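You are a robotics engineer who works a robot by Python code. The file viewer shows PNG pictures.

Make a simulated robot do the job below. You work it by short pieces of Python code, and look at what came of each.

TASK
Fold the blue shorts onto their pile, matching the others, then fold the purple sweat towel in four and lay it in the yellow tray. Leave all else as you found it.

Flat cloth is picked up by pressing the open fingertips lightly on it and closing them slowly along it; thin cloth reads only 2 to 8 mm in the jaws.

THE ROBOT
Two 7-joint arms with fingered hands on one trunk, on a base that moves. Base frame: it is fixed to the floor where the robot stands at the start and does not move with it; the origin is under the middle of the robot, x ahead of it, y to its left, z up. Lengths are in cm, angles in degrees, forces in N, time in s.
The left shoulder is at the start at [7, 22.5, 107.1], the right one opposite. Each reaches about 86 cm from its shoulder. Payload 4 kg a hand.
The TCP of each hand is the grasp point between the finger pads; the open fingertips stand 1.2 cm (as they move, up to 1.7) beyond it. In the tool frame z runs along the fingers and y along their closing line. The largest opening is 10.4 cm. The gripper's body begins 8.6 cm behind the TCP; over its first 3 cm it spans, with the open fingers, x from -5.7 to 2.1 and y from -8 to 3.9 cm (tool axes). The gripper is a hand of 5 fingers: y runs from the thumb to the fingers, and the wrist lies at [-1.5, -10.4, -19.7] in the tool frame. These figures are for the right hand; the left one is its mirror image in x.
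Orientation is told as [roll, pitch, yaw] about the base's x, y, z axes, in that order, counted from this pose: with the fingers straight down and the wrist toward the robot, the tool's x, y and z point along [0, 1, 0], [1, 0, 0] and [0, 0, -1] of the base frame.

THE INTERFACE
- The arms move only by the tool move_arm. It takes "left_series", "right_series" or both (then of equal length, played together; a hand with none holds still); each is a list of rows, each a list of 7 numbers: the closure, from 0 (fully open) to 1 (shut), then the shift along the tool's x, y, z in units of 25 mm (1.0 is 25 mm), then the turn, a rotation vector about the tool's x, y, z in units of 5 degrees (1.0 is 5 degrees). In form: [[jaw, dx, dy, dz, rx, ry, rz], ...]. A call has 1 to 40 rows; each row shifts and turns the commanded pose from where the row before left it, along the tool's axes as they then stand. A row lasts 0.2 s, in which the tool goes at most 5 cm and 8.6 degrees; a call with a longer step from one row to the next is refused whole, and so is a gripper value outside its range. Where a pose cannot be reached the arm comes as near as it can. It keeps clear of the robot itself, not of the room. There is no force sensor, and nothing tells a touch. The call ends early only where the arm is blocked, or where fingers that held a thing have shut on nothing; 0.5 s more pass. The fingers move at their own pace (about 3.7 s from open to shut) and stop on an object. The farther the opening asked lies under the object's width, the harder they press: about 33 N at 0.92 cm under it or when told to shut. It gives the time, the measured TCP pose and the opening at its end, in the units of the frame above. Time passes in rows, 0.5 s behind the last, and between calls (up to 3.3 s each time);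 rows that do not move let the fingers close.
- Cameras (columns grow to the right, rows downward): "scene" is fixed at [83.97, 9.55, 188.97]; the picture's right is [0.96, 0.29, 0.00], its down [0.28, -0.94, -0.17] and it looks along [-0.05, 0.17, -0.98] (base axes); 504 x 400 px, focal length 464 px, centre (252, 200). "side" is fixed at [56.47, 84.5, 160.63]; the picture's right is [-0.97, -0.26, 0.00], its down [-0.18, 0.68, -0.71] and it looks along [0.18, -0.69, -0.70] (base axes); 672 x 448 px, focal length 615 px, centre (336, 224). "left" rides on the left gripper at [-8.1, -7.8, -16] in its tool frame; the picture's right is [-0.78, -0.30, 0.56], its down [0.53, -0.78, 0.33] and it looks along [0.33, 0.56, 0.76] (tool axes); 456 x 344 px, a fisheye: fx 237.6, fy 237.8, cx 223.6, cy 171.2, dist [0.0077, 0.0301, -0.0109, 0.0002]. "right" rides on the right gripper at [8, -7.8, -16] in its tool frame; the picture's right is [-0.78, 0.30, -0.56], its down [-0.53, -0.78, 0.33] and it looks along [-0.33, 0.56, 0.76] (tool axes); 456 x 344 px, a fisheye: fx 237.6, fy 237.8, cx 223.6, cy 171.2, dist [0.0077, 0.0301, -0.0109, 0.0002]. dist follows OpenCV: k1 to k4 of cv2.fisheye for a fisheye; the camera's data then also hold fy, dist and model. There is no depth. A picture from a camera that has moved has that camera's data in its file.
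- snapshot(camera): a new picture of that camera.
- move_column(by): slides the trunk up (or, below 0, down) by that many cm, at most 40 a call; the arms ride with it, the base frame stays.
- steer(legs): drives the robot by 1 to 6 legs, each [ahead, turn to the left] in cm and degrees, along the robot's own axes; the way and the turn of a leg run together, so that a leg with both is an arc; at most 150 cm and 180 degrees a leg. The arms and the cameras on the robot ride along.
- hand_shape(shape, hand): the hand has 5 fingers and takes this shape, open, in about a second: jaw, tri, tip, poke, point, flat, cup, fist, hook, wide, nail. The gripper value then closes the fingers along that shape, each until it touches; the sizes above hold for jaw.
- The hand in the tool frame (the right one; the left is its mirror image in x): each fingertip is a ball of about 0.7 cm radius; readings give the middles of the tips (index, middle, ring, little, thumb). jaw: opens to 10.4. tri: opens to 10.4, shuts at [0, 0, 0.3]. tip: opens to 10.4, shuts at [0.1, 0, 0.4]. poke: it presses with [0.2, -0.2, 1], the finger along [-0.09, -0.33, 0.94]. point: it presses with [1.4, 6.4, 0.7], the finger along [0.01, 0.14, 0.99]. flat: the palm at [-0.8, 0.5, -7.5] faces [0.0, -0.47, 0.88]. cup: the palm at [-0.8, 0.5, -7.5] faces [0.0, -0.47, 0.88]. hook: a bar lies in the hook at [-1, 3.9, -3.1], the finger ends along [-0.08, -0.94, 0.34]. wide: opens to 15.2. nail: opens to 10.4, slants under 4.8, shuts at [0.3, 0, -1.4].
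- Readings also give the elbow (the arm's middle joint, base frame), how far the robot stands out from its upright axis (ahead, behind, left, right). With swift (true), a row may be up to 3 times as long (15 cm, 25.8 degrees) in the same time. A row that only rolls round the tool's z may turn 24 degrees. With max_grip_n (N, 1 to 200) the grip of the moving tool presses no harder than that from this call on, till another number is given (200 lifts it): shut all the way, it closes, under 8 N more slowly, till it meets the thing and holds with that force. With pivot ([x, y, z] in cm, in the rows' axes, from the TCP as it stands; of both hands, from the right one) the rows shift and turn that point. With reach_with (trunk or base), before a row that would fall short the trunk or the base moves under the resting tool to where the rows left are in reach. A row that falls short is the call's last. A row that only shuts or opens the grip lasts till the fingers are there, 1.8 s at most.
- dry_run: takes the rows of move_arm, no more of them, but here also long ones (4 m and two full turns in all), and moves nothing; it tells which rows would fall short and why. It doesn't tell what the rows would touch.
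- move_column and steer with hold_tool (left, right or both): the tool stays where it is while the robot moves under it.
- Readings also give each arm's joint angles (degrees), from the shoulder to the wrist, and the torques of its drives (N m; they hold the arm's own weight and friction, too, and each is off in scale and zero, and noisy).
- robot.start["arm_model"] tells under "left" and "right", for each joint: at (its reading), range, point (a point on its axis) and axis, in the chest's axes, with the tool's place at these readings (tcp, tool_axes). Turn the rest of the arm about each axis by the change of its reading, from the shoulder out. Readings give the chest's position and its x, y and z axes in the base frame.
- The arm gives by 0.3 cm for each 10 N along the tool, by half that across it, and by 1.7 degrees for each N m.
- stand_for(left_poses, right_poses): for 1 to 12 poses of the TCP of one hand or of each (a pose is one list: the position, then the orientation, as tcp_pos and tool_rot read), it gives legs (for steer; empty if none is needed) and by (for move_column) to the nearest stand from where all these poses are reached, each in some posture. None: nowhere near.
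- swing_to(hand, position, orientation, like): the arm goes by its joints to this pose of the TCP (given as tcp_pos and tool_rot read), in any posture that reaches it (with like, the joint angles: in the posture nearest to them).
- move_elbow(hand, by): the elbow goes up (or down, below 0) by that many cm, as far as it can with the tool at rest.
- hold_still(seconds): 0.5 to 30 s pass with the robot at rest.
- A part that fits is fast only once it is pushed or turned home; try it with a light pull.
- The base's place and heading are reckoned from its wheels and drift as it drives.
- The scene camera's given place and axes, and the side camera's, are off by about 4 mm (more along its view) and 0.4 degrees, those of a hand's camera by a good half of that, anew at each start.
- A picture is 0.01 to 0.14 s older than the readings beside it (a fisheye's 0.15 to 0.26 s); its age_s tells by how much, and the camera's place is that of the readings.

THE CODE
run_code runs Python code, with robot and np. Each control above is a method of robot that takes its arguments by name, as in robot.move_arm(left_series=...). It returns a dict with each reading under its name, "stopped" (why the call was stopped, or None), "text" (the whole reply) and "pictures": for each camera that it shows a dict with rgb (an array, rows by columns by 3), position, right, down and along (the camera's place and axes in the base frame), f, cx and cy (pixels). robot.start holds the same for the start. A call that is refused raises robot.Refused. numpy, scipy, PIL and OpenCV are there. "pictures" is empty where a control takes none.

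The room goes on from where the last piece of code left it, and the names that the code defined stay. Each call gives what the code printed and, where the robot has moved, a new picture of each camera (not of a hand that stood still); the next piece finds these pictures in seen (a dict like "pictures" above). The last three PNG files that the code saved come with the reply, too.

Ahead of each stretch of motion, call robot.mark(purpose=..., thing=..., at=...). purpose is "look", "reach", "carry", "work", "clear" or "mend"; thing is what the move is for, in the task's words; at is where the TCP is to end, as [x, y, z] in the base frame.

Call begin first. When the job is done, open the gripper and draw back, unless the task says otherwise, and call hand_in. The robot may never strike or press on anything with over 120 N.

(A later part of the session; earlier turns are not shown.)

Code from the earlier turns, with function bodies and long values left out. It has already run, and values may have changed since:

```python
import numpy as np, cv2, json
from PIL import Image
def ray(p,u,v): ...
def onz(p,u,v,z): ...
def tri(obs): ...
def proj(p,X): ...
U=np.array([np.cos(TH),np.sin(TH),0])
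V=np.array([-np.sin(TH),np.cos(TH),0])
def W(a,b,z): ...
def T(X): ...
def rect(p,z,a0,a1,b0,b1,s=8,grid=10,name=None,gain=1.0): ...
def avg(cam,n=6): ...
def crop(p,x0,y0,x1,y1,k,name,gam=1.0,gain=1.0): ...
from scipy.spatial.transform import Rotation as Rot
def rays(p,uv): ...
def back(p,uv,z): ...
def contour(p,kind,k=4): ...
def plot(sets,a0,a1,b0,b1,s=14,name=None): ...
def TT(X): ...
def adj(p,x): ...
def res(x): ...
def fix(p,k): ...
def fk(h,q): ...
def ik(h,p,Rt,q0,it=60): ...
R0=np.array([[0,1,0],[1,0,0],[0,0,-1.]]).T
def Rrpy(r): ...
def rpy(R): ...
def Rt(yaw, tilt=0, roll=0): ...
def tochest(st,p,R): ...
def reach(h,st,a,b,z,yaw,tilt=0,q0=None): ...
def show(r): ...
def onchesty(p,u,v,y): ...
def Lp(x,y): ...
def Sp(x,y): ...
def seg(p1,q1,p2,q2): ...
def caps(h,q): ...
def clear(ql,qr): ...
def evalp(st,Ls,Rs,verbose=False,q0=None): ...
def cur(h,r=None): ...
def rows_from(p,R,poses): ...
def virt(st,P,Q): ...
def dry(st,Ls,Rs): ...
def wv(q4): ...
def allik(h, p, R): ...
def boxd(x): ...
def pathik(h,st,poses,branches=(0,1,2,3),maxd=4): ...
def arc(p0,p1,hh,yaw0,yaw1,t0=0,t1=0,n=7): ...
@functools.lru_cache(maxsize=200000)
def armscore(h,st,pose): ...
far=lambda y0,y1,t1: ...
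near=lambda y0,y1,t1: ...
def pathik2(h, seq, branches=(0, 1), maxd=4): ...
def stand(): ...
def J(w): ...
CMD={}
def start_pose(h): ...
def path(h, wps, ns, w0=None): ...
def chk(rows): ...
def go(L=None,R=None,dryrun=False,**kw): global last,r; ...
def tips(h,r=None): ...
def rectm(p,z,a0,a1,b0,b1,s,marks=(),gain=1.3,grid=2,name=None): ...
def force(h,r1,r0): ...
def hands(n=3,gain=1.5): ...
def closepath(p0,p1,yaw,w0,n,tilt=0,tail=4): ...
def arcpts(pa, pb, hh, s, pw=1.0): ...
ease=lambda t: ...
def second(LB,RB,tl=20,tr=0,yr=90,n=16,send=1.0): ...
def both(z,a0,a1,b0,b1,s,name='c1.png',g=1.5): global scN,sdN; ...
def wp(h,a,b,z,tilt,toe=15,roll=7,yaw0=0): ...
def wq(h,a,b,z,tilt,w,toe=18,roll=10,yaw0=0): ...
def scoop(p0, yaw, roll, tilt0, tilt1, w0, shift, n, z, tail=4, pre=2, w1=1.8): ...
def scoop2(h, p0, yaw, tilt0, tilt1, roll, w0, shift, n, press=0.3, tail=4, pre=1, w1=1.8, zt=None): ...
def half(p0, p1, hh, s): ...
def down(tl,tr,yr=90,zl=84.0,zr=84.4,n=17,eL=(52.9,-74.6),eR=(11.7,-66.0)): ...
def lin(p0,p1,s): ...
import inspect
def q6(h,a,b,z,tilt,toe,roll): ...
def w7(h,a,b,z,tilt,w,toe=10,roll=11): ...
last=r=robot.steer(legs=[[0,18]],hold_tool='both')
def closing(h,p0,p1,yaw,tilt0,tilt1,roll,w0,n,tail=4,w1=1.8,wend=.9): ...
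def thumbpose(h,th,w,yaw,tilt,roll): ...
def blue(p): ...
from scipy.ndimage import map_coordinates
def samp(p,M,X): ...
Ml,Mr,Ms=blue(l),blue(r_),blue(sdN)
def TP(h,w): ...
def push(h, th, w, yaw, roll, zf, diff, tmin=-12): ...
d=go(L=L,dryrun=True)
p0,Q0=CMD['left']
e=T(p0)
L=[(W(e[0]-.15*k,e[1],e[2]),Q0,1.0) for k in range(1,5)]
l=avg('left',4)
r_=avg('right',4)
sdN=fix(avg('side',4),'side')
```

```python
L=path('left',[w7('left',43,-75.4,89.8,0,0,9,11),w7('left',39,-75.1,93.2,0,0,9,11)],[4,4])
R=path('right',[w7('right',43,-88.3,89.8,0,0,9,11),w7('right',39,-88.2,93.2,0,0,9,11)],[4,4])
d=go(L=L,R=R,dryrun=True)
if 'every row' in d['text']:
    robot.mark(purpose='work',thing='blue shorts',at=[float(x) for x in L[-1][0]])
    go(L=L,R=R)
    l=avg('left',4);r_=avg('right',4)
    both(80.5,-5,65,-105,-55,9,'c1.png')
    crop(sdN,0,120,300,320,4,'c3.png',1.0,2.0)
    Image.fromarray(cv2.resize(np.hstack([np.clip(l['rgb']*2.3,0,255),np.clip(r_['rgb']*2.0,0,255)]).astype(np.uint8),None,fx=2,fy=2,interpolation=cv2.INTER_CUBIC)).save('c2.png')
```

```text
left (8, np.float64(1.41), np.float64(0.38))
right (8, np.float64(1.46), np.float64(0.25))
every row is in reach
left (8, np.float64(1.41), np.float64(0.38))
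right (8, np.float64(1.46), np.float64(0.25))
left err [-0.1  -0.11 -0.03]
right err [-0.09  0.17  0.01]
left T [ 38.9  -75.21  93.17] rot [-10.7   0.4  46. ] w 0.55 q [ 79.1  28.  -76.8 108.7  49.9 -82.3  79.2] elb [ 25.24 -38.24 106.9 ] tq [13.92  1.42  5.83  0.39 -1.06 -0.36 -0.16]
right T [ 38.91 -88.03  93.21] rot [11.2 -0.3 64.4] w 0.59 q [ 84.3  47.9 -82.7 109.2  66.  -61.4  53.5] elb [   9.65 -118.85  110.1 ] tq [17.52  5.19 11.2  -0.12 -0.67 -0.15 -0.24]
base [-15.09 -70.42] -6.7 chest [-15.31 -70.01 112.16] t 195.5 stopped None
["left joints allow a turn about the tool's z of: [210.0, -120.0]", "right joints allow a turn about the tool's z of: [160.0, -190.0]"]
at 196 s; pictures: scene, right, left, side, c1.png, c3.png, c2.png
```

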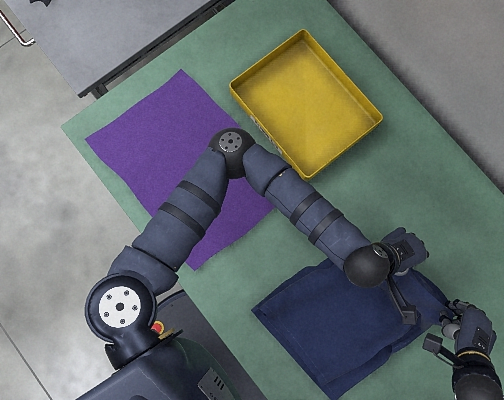

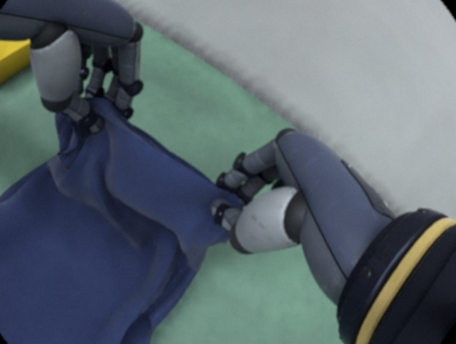

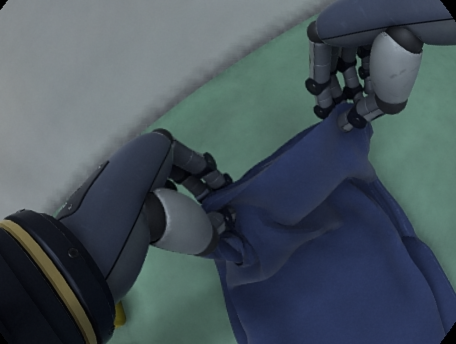

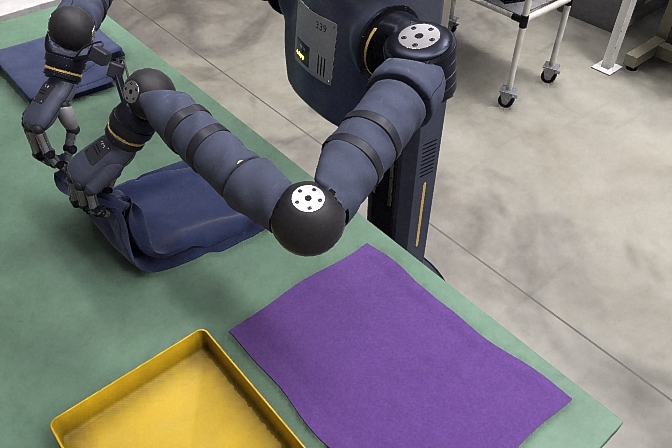

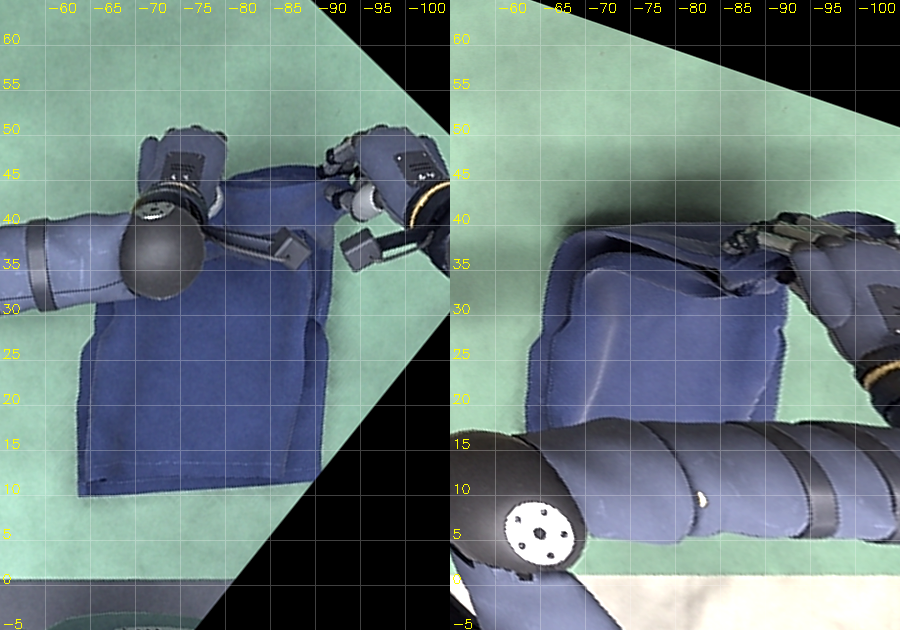

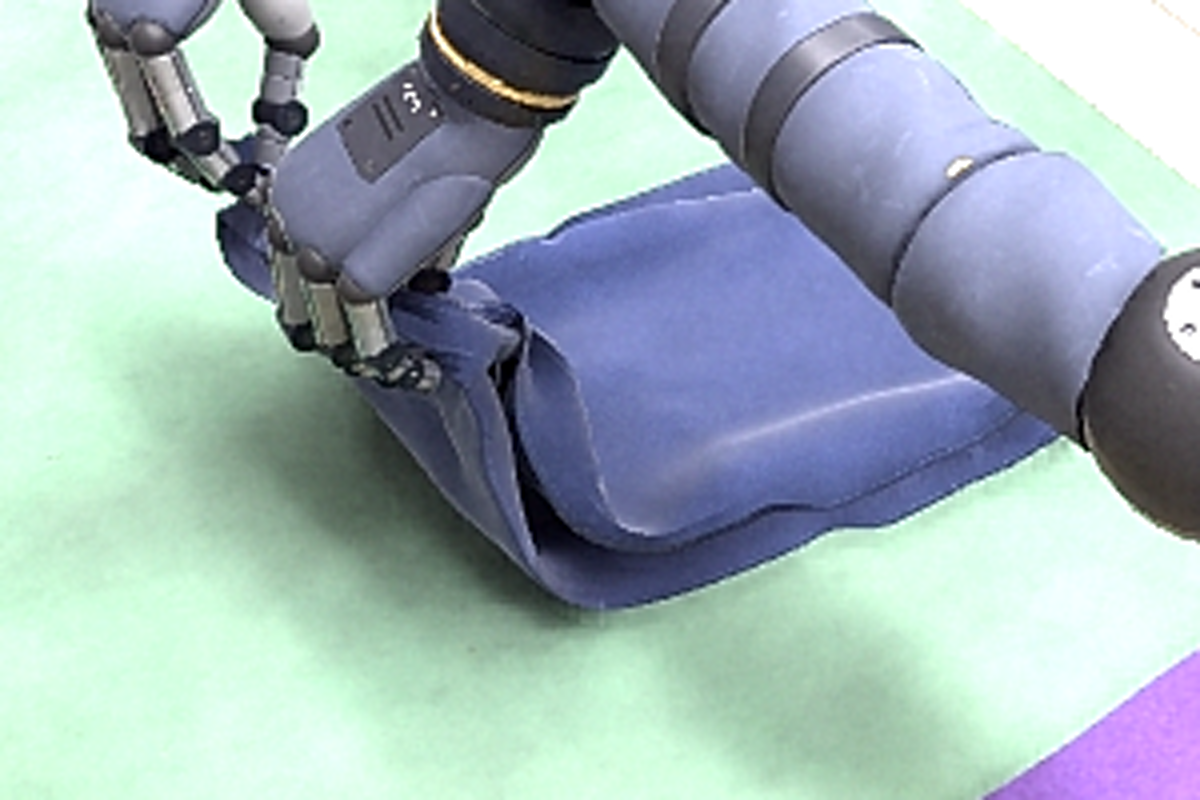

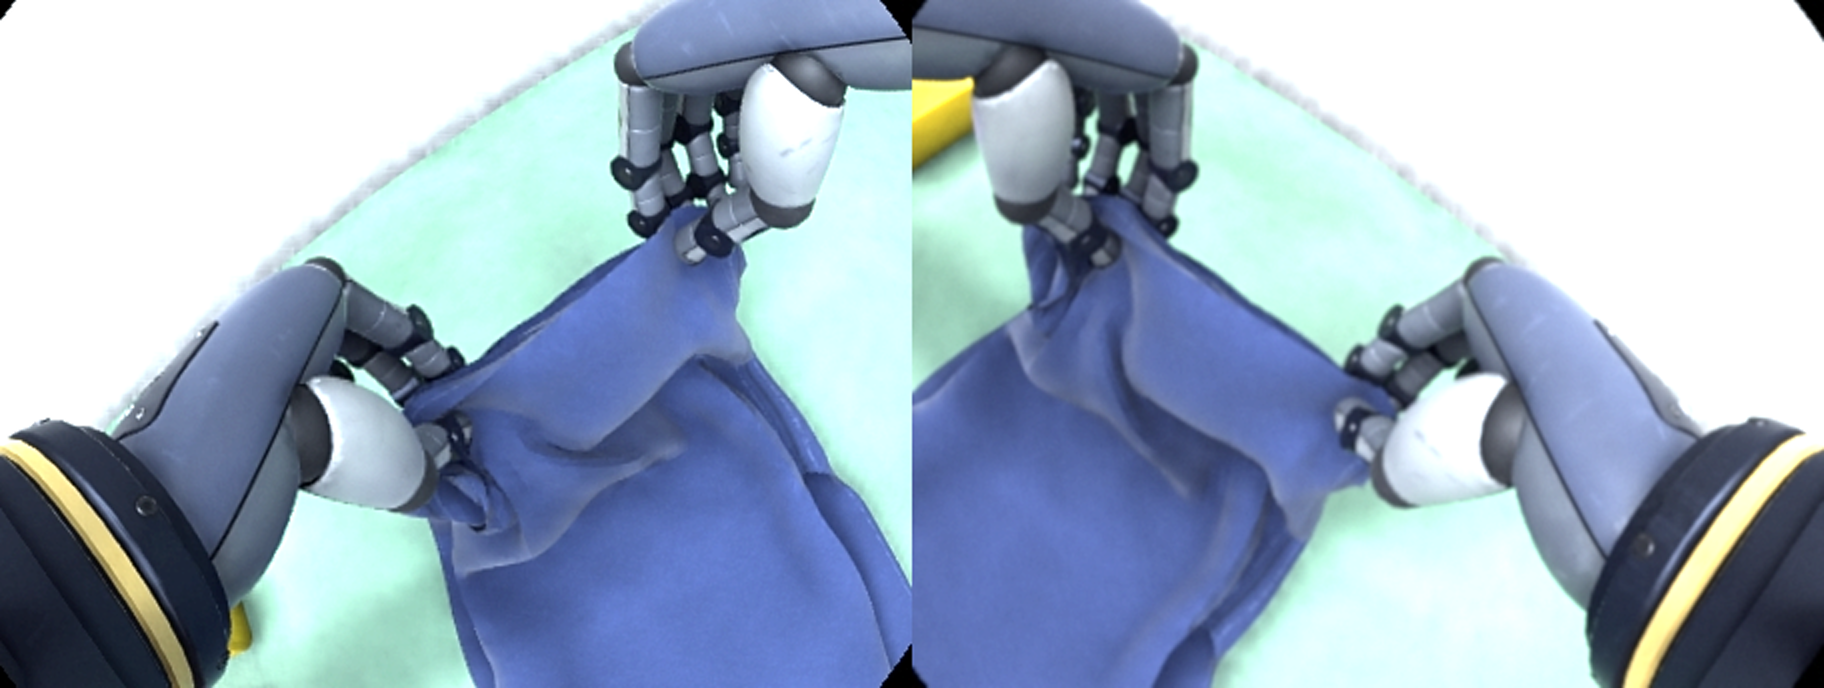

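```python
robot.mark(purpose='work',thing='blue shorts',at=[float(x) for x in W(19,-73,93.2)])
last=r=robot.steer(legs=[[-20,0]]);CMD.clear();show(r)
l=avg('left',4);r_=avg('right',4)
both(80.5,-5,50,-105,-55,11,'c1.png')
crop(sdN,60,100,360,300,4,'c3.png',1.0,2.0)
i1=rect(l,80.4,-5,40,-100,-55,14,grid=5,gain=2.2);i2=rect(r_,80.4,-5,40,-100,-55,14,grid=5,gain=2.0)
Image.fromarray(np.hstack([i1,i2])).save('c2.png')
```

```text
left T [ 18.87 -72.44  93.27] rot [-10.9   0.   46.5] w 0.55 q [ 78.9  28.2 -76.8 109.1  49.5 -82.2  79.7] elb [  5.04 -35.47 106.9 ] tq [13.26  1.77  5.75  0.66 -1.17 -0.37 -0.07]
right T [ 18.98 -85.27  93.29] rot [11.2 -0.3 64.7] w 0.59 q [ 84.3  47.8 -82.6 109.1  66.2 -61.4  53.5] elb [ -10.01 -116.31  110.1 ] tq [16.89  4.09 10.27 -0.58 -0.78 -0.14 -0.23]
base [-35.14 -67.46] -6.6 chest [-35.37 -67.52 112.16] t 197.8 stopped None
at 198 s; pictures: scene, right, left, side, c1.png, c3.png, c2.png
```

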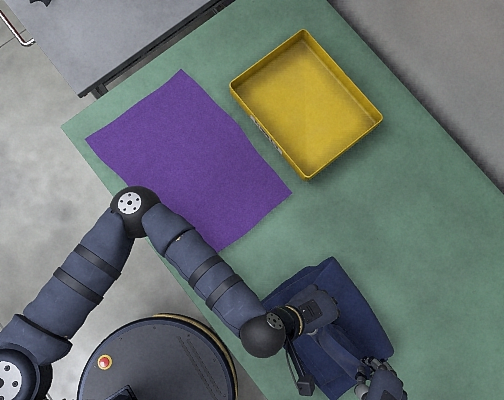

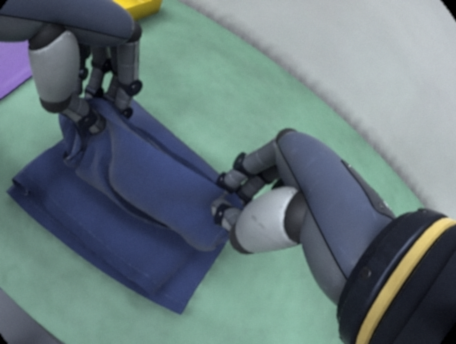

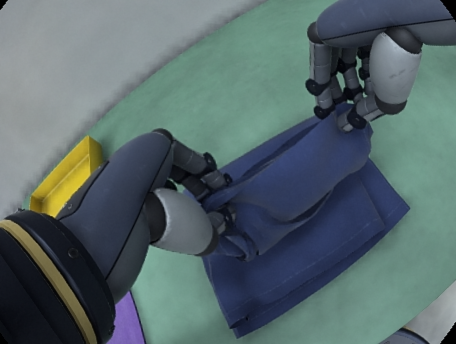

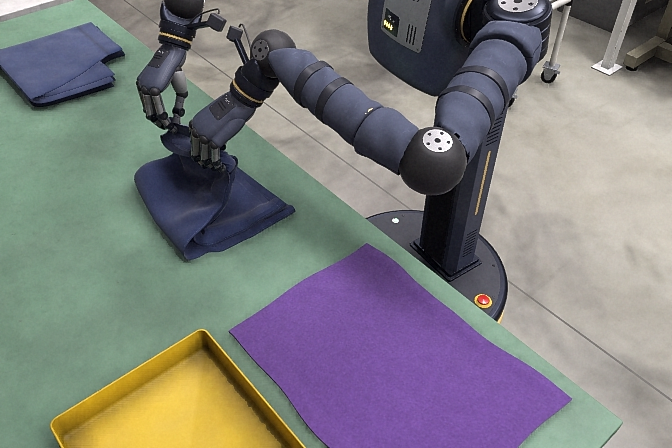

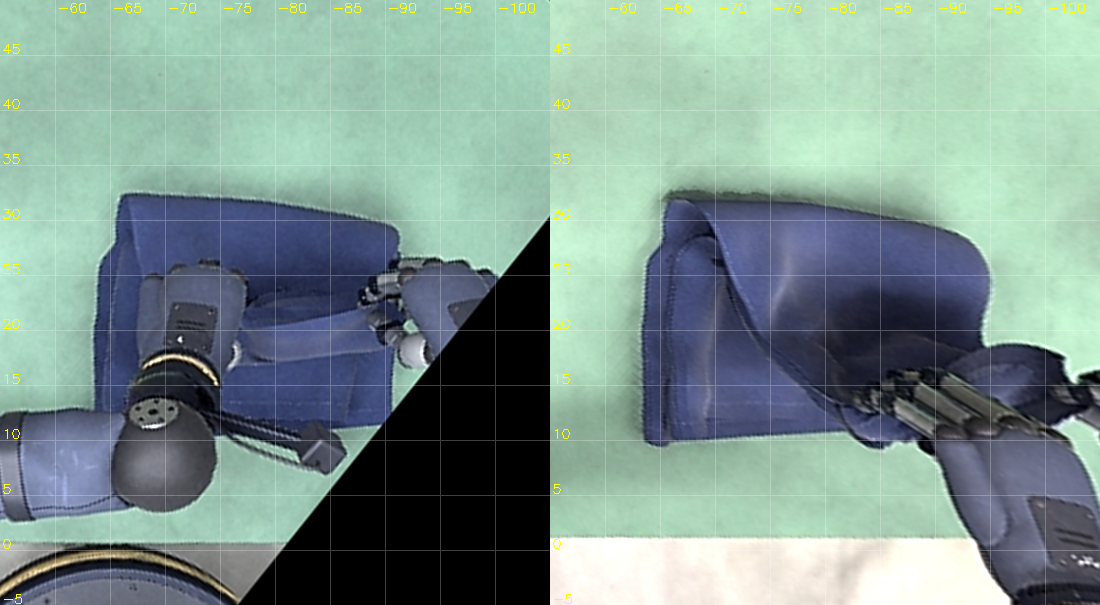

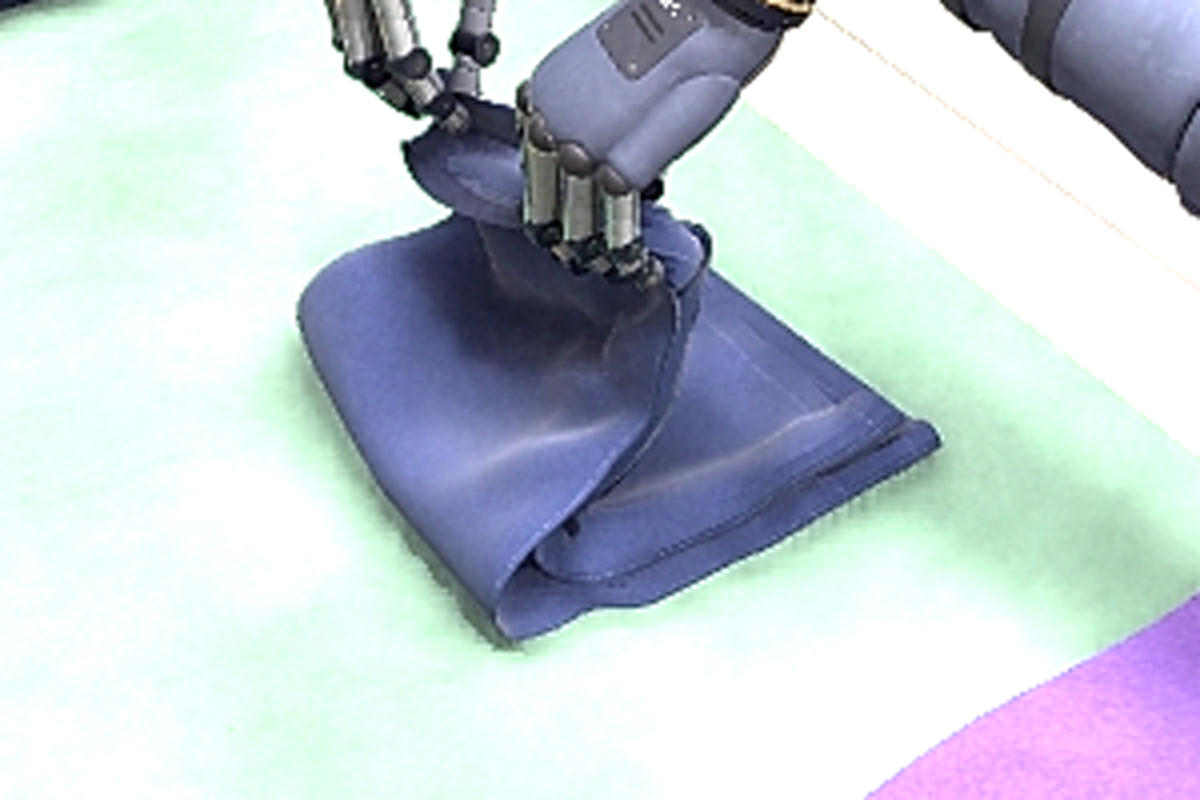

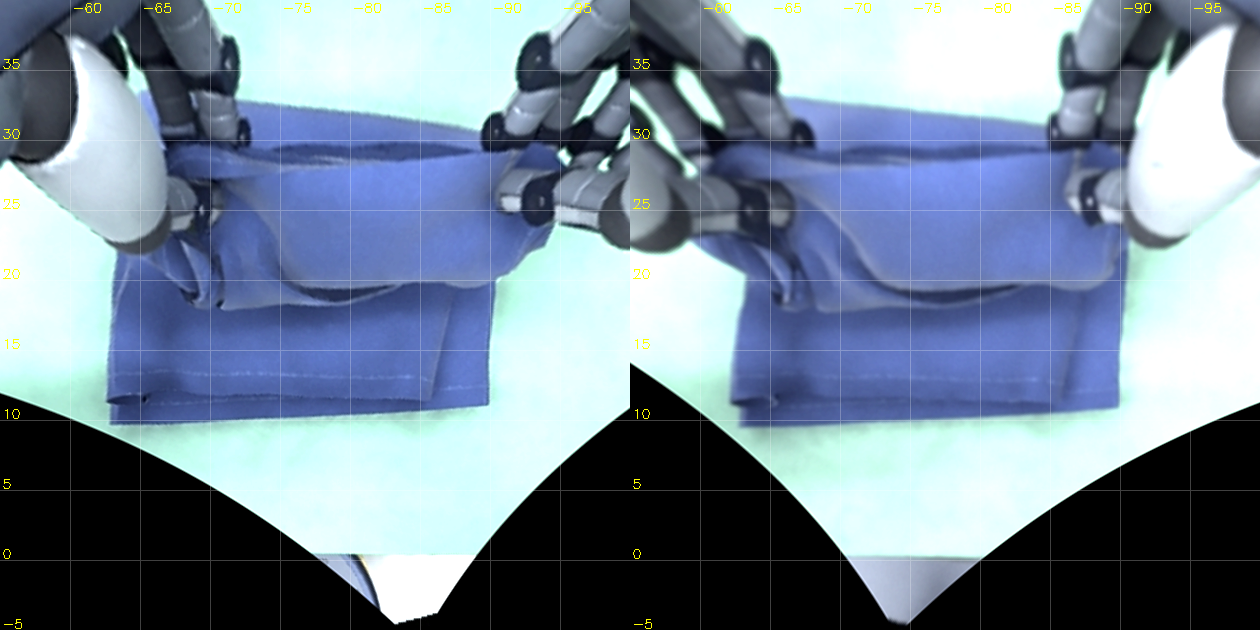

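```python
L=path('left',[w7('left',14.5,-73.8,88.8,10,0,9,11),w7('left',10.3,-74.6,84.2,20,0,9,11)],[5,6])
R=path('right',[w7('right',16.7,-86.7,88.8,10,0,9,11),w7('right',13.8,-87.4,84.4,20,0,9,11)],[5,6])
d=go(L=L,R=R,dryrun=True)
if 'every row' in d['text']:
    robot.mark(purpose='work',thing='blue shorts',at=[float(x) for x in L[-1][0]])
    go(L=L,R=R)
    l=avg('left',4);r_=avg('right',4)
    both(80.5,-5,50,-105,-55,11,'c1.png')
    crop(sdN,110,110,350,290,5,'c3.png',1.0,2.0)
    Image.fromarray(cv2.resize(np.hstack([np.clip(l['rgb']*2.3,0,255),np.clip(r_['rgb']*2.0,0,255)]).astype(np.uint8),None,fx=2,fy=2,interpolation=cv2.INTER_CUBIC)).save('c2.png')
```

```text
left (11, np.float64(1.37), np.float64(2.0))
right (11, np.float64(1.11), np.float64(1.94))
every row is in reach
left (11, np.float64(1.37), np.float64(2.0))
right (11, np.float64(1.11), np.float64(1.94))
left err [ 0.13 -0.11  0.04]
right err [-0.06  0.17 -0.01]
left T [ 10.43 -74.71  84.24] rot [-11.2 -19.9  46.4] w 0.4 q [ 64.5  25.1 -94.6 126.1   4.4 -89.6 100.5] elb [  3.05 -36.97  98.8 ] tq [10.19  0.48  4.02  2.98 -0.71 -0.51 -0.1 ]
right T [ 13.74 -87.23  84.39] rot [ 11.2 -19.9  64.6] w 0.55 q [ 59.   61.8 -82.3 126.2  16.6 -43.6  76.2] elb [ -19.06 -120.29  103.5 ] tq [12.43 10.12 11.13  0.82 -0.94 -0.41 -0.23]
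base [-35.14 -67.46] -6.6 chest [-35.29 -67.54 112.18] t 200.7 stopped None
["left joints allow a turn about the tool's z of: [210.0, -70.0]", "right joints allow a turn about the tool's z of: [120.0, -50.0]"]
at 201 s; pictures: scene, right, left, side, c1.png, c3.png, c2.png
```

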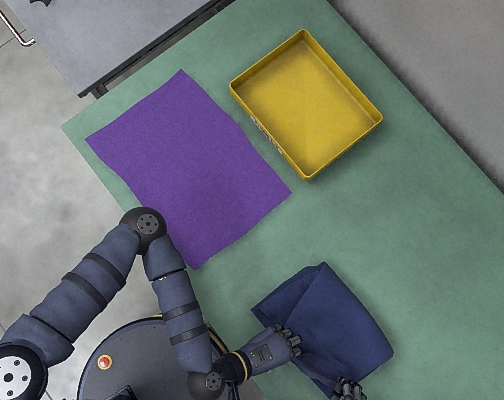

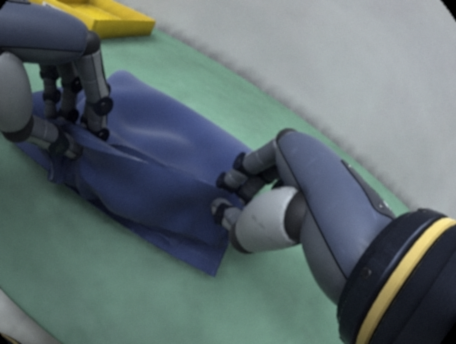

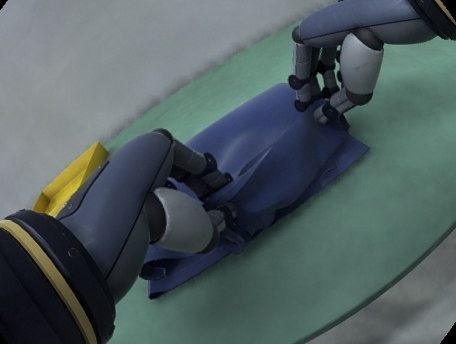

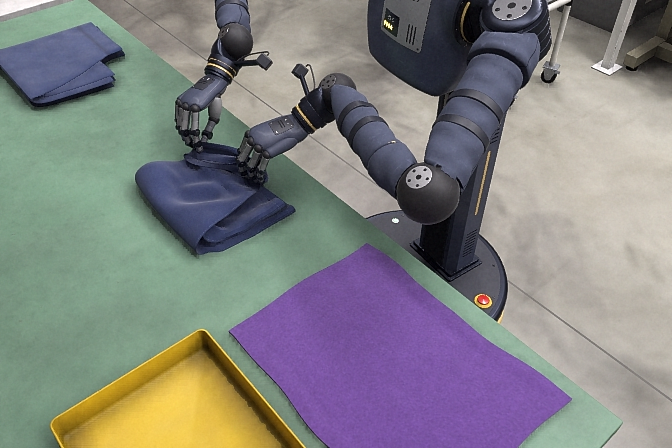

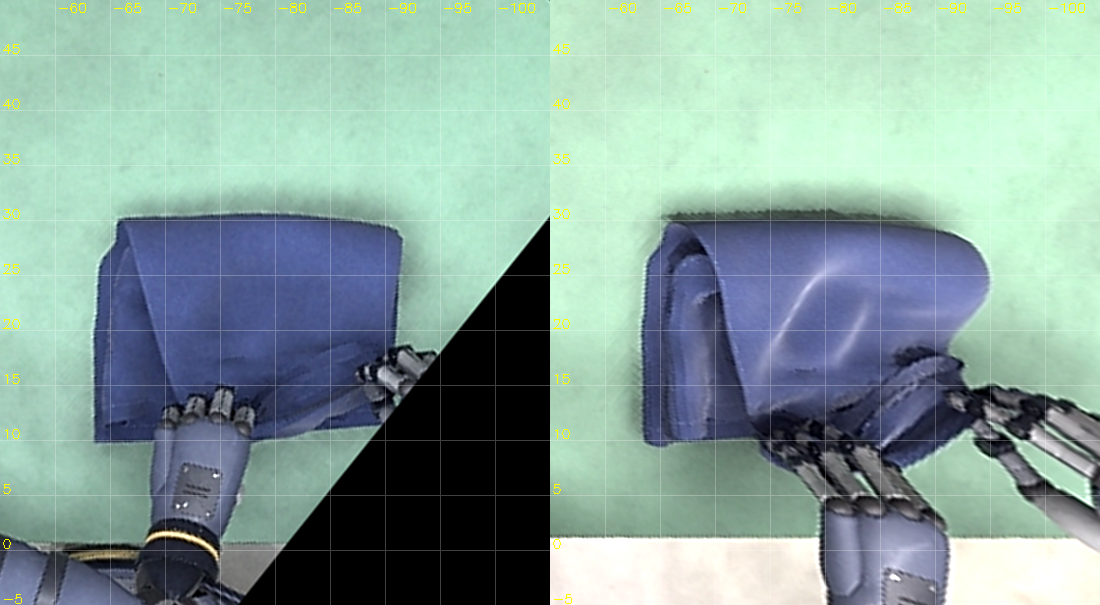

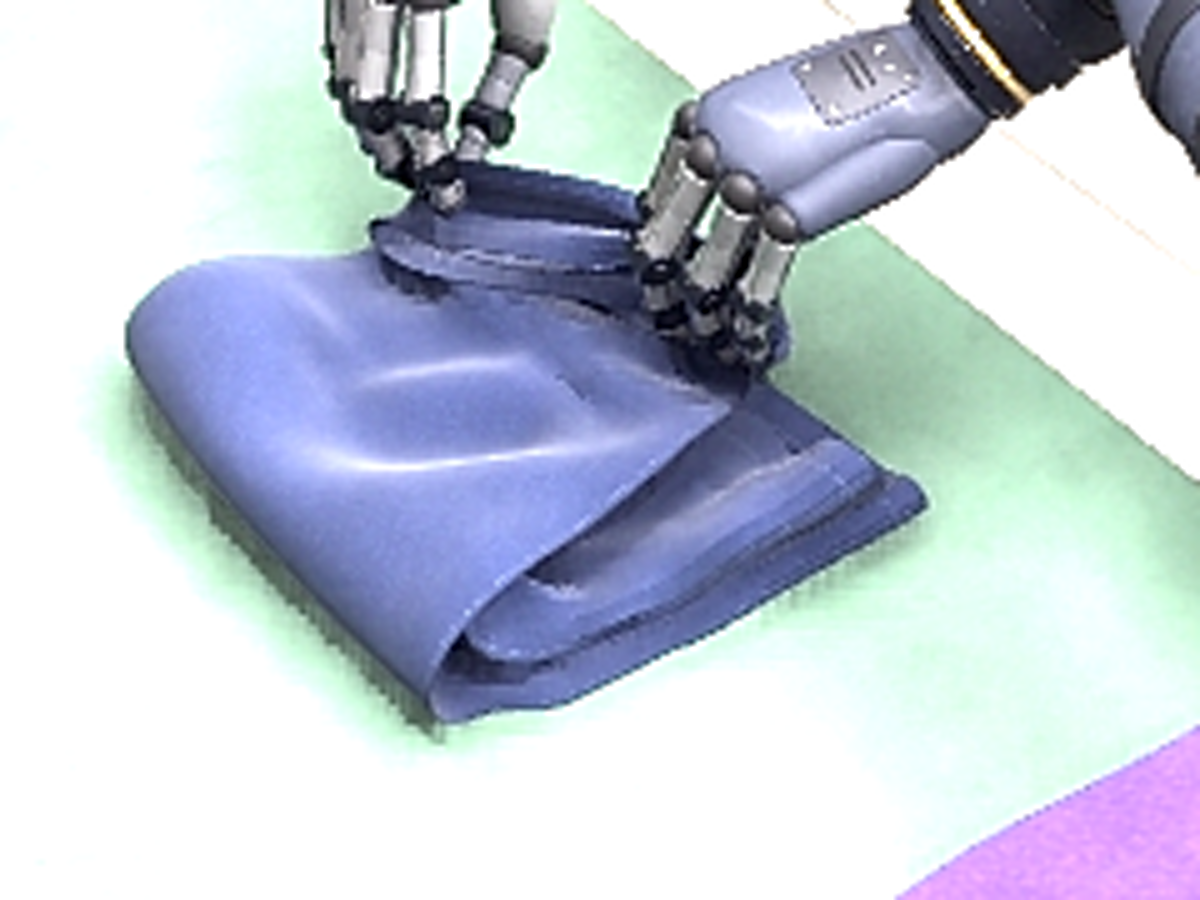

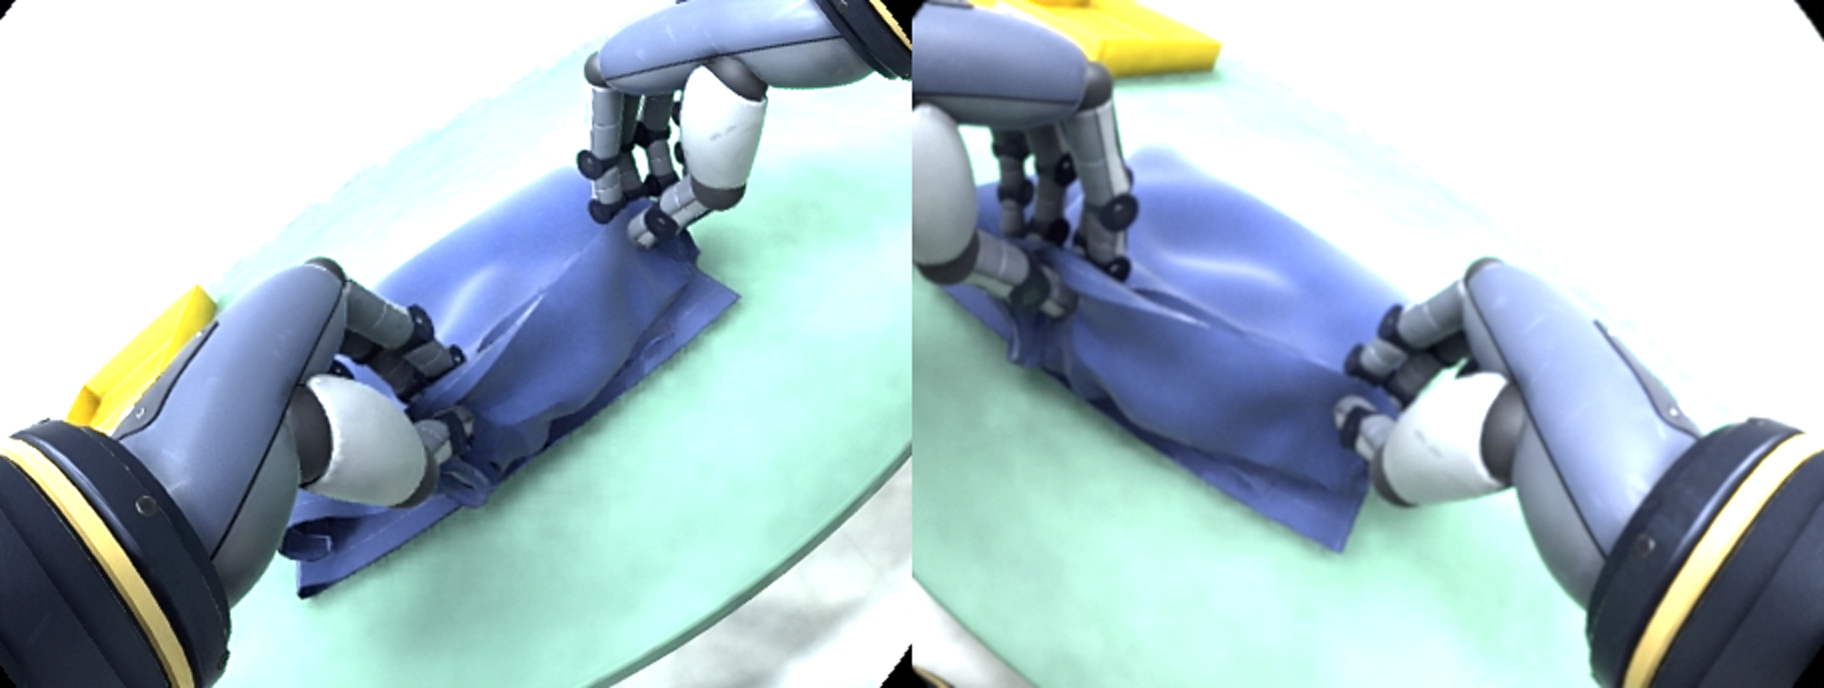

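```python
L=path('left',[w7('left',8.3,-74.3,84.3,14,4.2,9,11),w7('left',5.5,-73.5,85,6,6.8,9,11),w7('left',7,-71,90,0,7,9,9),w7('left',16,-69,93,0,7,6,6)],[6,4,3,4])
R=path('right',[w7('right',11.6,-87.4,84.2,14,4.2,9,11),w7('right',7.5,-87.4,84.6,6,6.8,9,11),w7('right',8,-88.5,90,0,7,9,9),w7('right',16,-89.5,93,0,7,6,6)],[6,4,3,4])
d=go(L=L,R=R,dryrun=True)
if 'every row' in d['text']:
    robot.mark(purpose='clear',thing='blue shorts',at=[float(x) for x in L[-1][0]])
    go(L=L,R=R)
    l=avg('left',4);r_=avg('right',4)
    both(80.5,-5,50,-105,-55,11,'c1.png')
    crop(sdN,110,110,350,290,5,'c3.png',1.0,2.0)
    i1=rect(l,81,-5,40,-100,-55,16,grid=5,gain=2.2);i2=rect(r_,81,-5,40,-100,-55,16,grid=5,gain=2.0)
    Image.fromarray(np.hstack([i1,i2])).save('c2.png')
```

```text
left (17, np.float64(3.09), np.float64(2.11))
right (17, np.float64(2.93), np.float64(2.11))
every row is in reach
left (17, np.float64(3.09), np.float64(2.11))
right (17, np.float64(2.93), np.float64(2.11))
left err [ 0.05 -0.   -0.03]
right err [ 0.06 -0.05 -0.01]
left T [ 16.05 -69.    92.97] rot [-6.1  0.  49. ] w 6.86 q [ 76.6  30.8 -74.6 117.2  47.2 -91.9  81.6] elb [  4.38 -33.98 105.9 ] tq [11.86 -0.09  5.1   1.19 -1.03  0.11  0.06]
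right T [ 16.06 -89.55  92.99] rot [ 6.   0.1 61.3] w 6.84 q [ 83.5  54.3 -81.5 116.4  62.3 -67.   55.6] elb [ -13.05 -118.43  110.1 ] tq [15.01  1.42 10.82  1.31 -0.41  0.45  0.02]
base [-35.14 -67.46] -6.6 chest [-35.32 -67.55 112.13] t 205.2 stopped None
["left joints allow a turn about the tool's z of: [230.0, -100.0]", "right joints allow a turn about the tool's z of: [130.0, -200.0]"]
at 205 s; pictures: scene, right, left, side, c1.png, c3.png, c2.png
```

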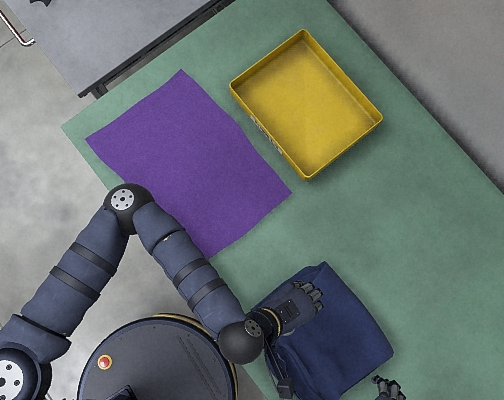

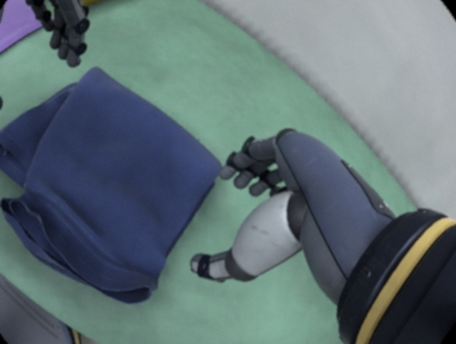

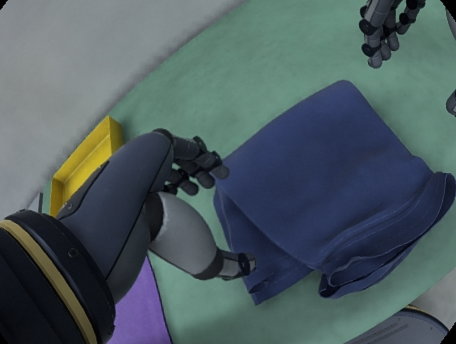

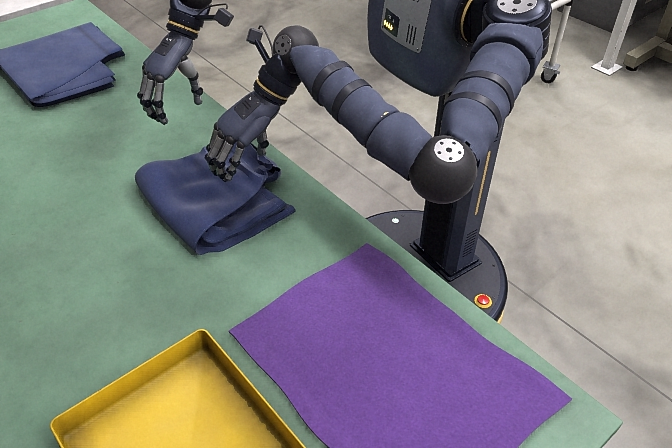

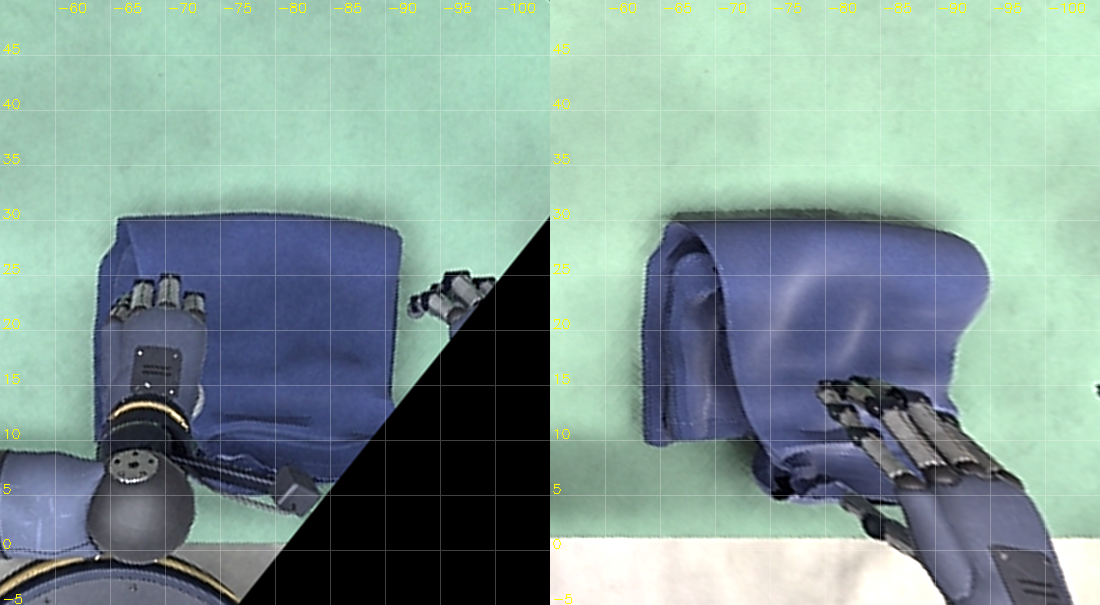

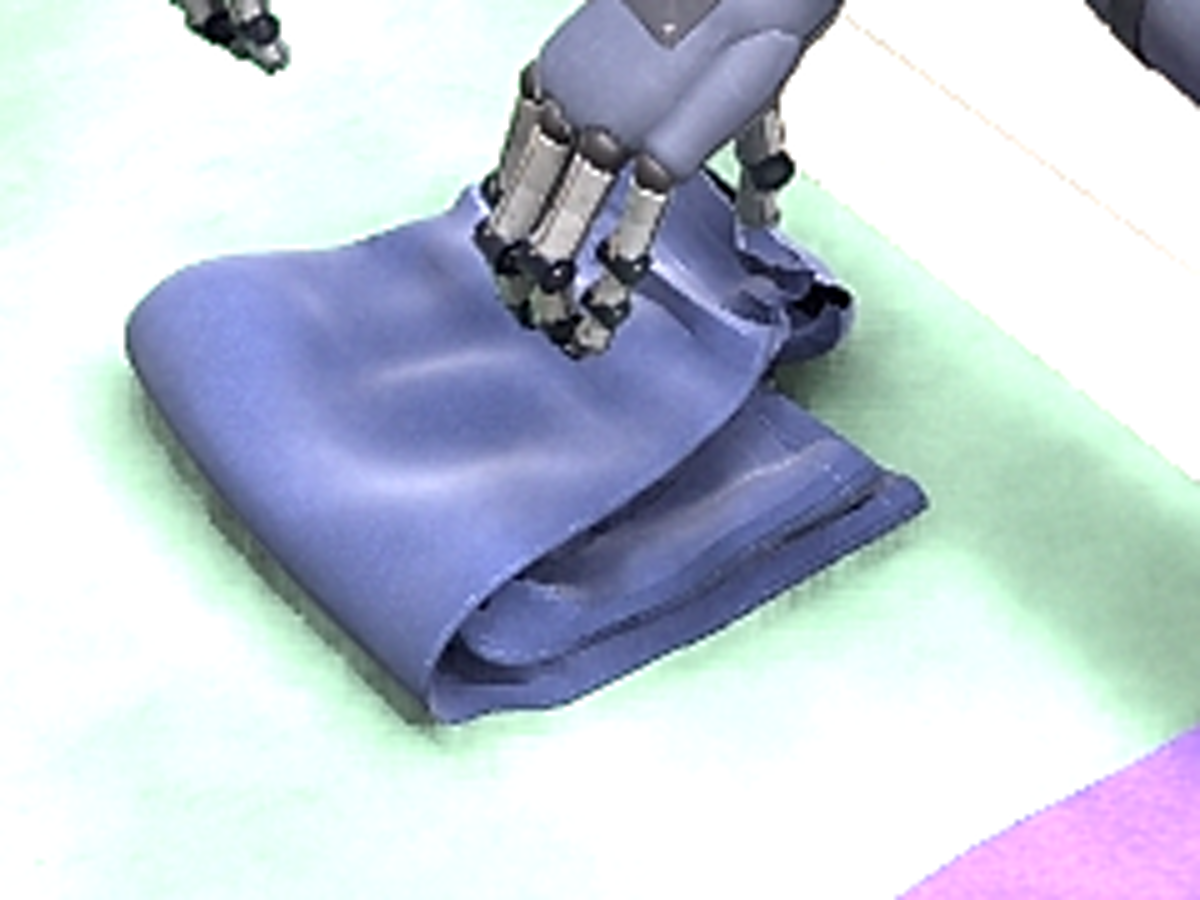

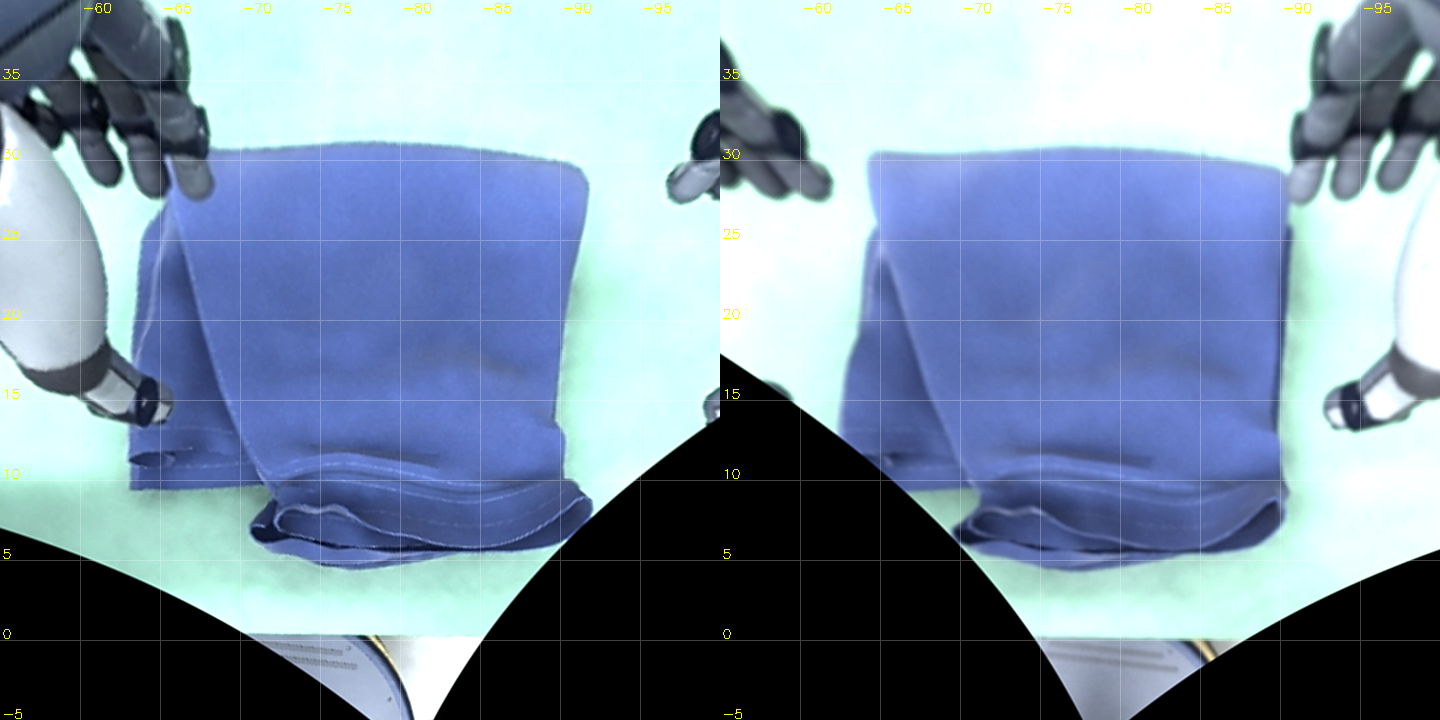

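```python
print(last['trunk travel left (down, up)'])
def asW(h,pr,yaw,roll,w):
    p,Rm=pr;e=Rot.from_matrix(Rot.from_euler('z',-(yaw+55.2),degrees=True).as_matrix()@Rm@R0.T).as_euler('xyz',degrees=True)
    return tuple(T(p))+(yaw,-e[1],w,roll)
cfg={'left':((21.9,-70.2),-6,-9),'right':((21.6,-86.0),6,9)}
PP={}
for h,(th,yaw,roll) in cfg.items():
    wps=[asW(h,push(h,(th[0]+.3,th[1]),8.4,yaw,roll,85.5,2.6,-25),yaw,roll,8.4),asW(h,push(h,(th[0]+.3,th[1]),8.4,yaw,roll,81.0,2.6,-25),yaw,roll,8.4),
         asW(h,push(h,th,8.2,yaw,roll,80.2,1.8,-25),yaw,roll,8.2),asW(h,push(h,th,7.8,yaw,roll,80.05,1.15,-25),yaw,roll,7.8)]
    print(np.round(wps,1));PP[h]=path(h,wps,[7,4,2,2])
L,R=PP['left'],PP['right']
d=go(L=L,R=R,dryrun=True)
if 'every row' in d['text']:
    r0=last
    robot.mark(purpose='reach',thing='folded blue shorts',at=[float(x) for x in L[-1][0]])
    go(L=L,R=R)
    for h in['left','right']: print(h,np.round(tips(h),2),np.round(force(h,last,r0),1))
    l=avg('left',4);r_=avg('right',4);sdN=fix(avg('side',4),'side')
    crop(sdN,100,110,340,290,5,'c3.png',1.0,2.0)
    Image.fromarray(cv2.resize(np.hstack([np.clip(l['rgb']*2.3,0,255),np.clip(r_['rgb']*2.0,0,255)]).astype(np.uint8),None,fx=2,fy=2,interpolation=cv2.INTER_CUBIC)).save('c2.png')
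```

```text
[-61.7, 32.3]
[[ 27.1 -70.7  87.9  -6.  -13.4   8.4  -9. ]
 [ 27.1 -70.7  83.4  -6.  -13.4   8.4  -9. ]
 [ 26.8 -70.7  82.2  -6.   -8.9   8.2  -9. ]
 [ 26.6 -70.7  81.8  -6.   -5.3   7.8  -9. ]]
[[ 26.8 -85.5  87.9   6.  -13.4   8.4   9. ]
 [ 26.8 -85.5  83.4   6.  -13.4   8.4   9. ]
 [ 26.5 -85.5  82.2   6.   -8.9   8.2   9. ]
 [ 26.3 -85.5  81.8   6.   -5.3   7.8   9. ]]
left (15, np.float64(2.61), np.float64(2.25))
right (15, np.float64(2.67), np.float64(2.25))
every row is in reach
left (15, np.float64(2.61), np.float64(2.25))
right (15, np.float64(2.67), np.float64(2.25))
left err [-0.08 -0.03  0.08]
right err [ 0.11 -0.02  0.12]
left T [ 26.52 -70.68  81.83] rot [-9.   5.4 49.1] w 7.79 q [ 68.7  24.  -77.3  86.5  45.8 -70.4  67.4] elb [  4.31 -37.56 101.4 ] tq [13.46 -0.02  4.94  1.64 -0.64  0.24 -0.11]
right T [ 26.41 -85.57  81.87] rot [ 9.2  5.3 61.2] w 7.68 q [ 74.6  34.6 -84.5  84.1  62.8 -55.8  45.6] elb [  -5.54 -110.65  104.8 ] tq [17.74  0.52  9.69  2.34  0.21  0.27  0.01]
base [-35.14 -67.46] -6.6 chest [-35.32 -67.55 112.17] t 208.7 stopped None
["left joints allow a turn about the tool's z of: [110.0, -100.0]", "right joints allow a turn about the tool's z of: [110.0, -90.0]"]
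left [[ 30.91 -71.85  81.08]
 [ 31.07 -70.18  80.92]
 [ 31.35 -68.47  81.02]
 [ 31.5  -66.69  82.07]
 [ 22.08 -70.31  81.95]] [ 1.7 -0.9 -2.8]
right [[ 30.84 -84.53  81.13]
 [ 31.04 -86.11  80.87]
 [ 31.33 -87.92  80.86]
 [ 31.57 -89.52  82.13]
 [ 21.77 -85.98  82.03]] [ 3.4  0.1 -4. ]
at 209 s; pictures: scene, right, left, side, c3.png, c2.png
```

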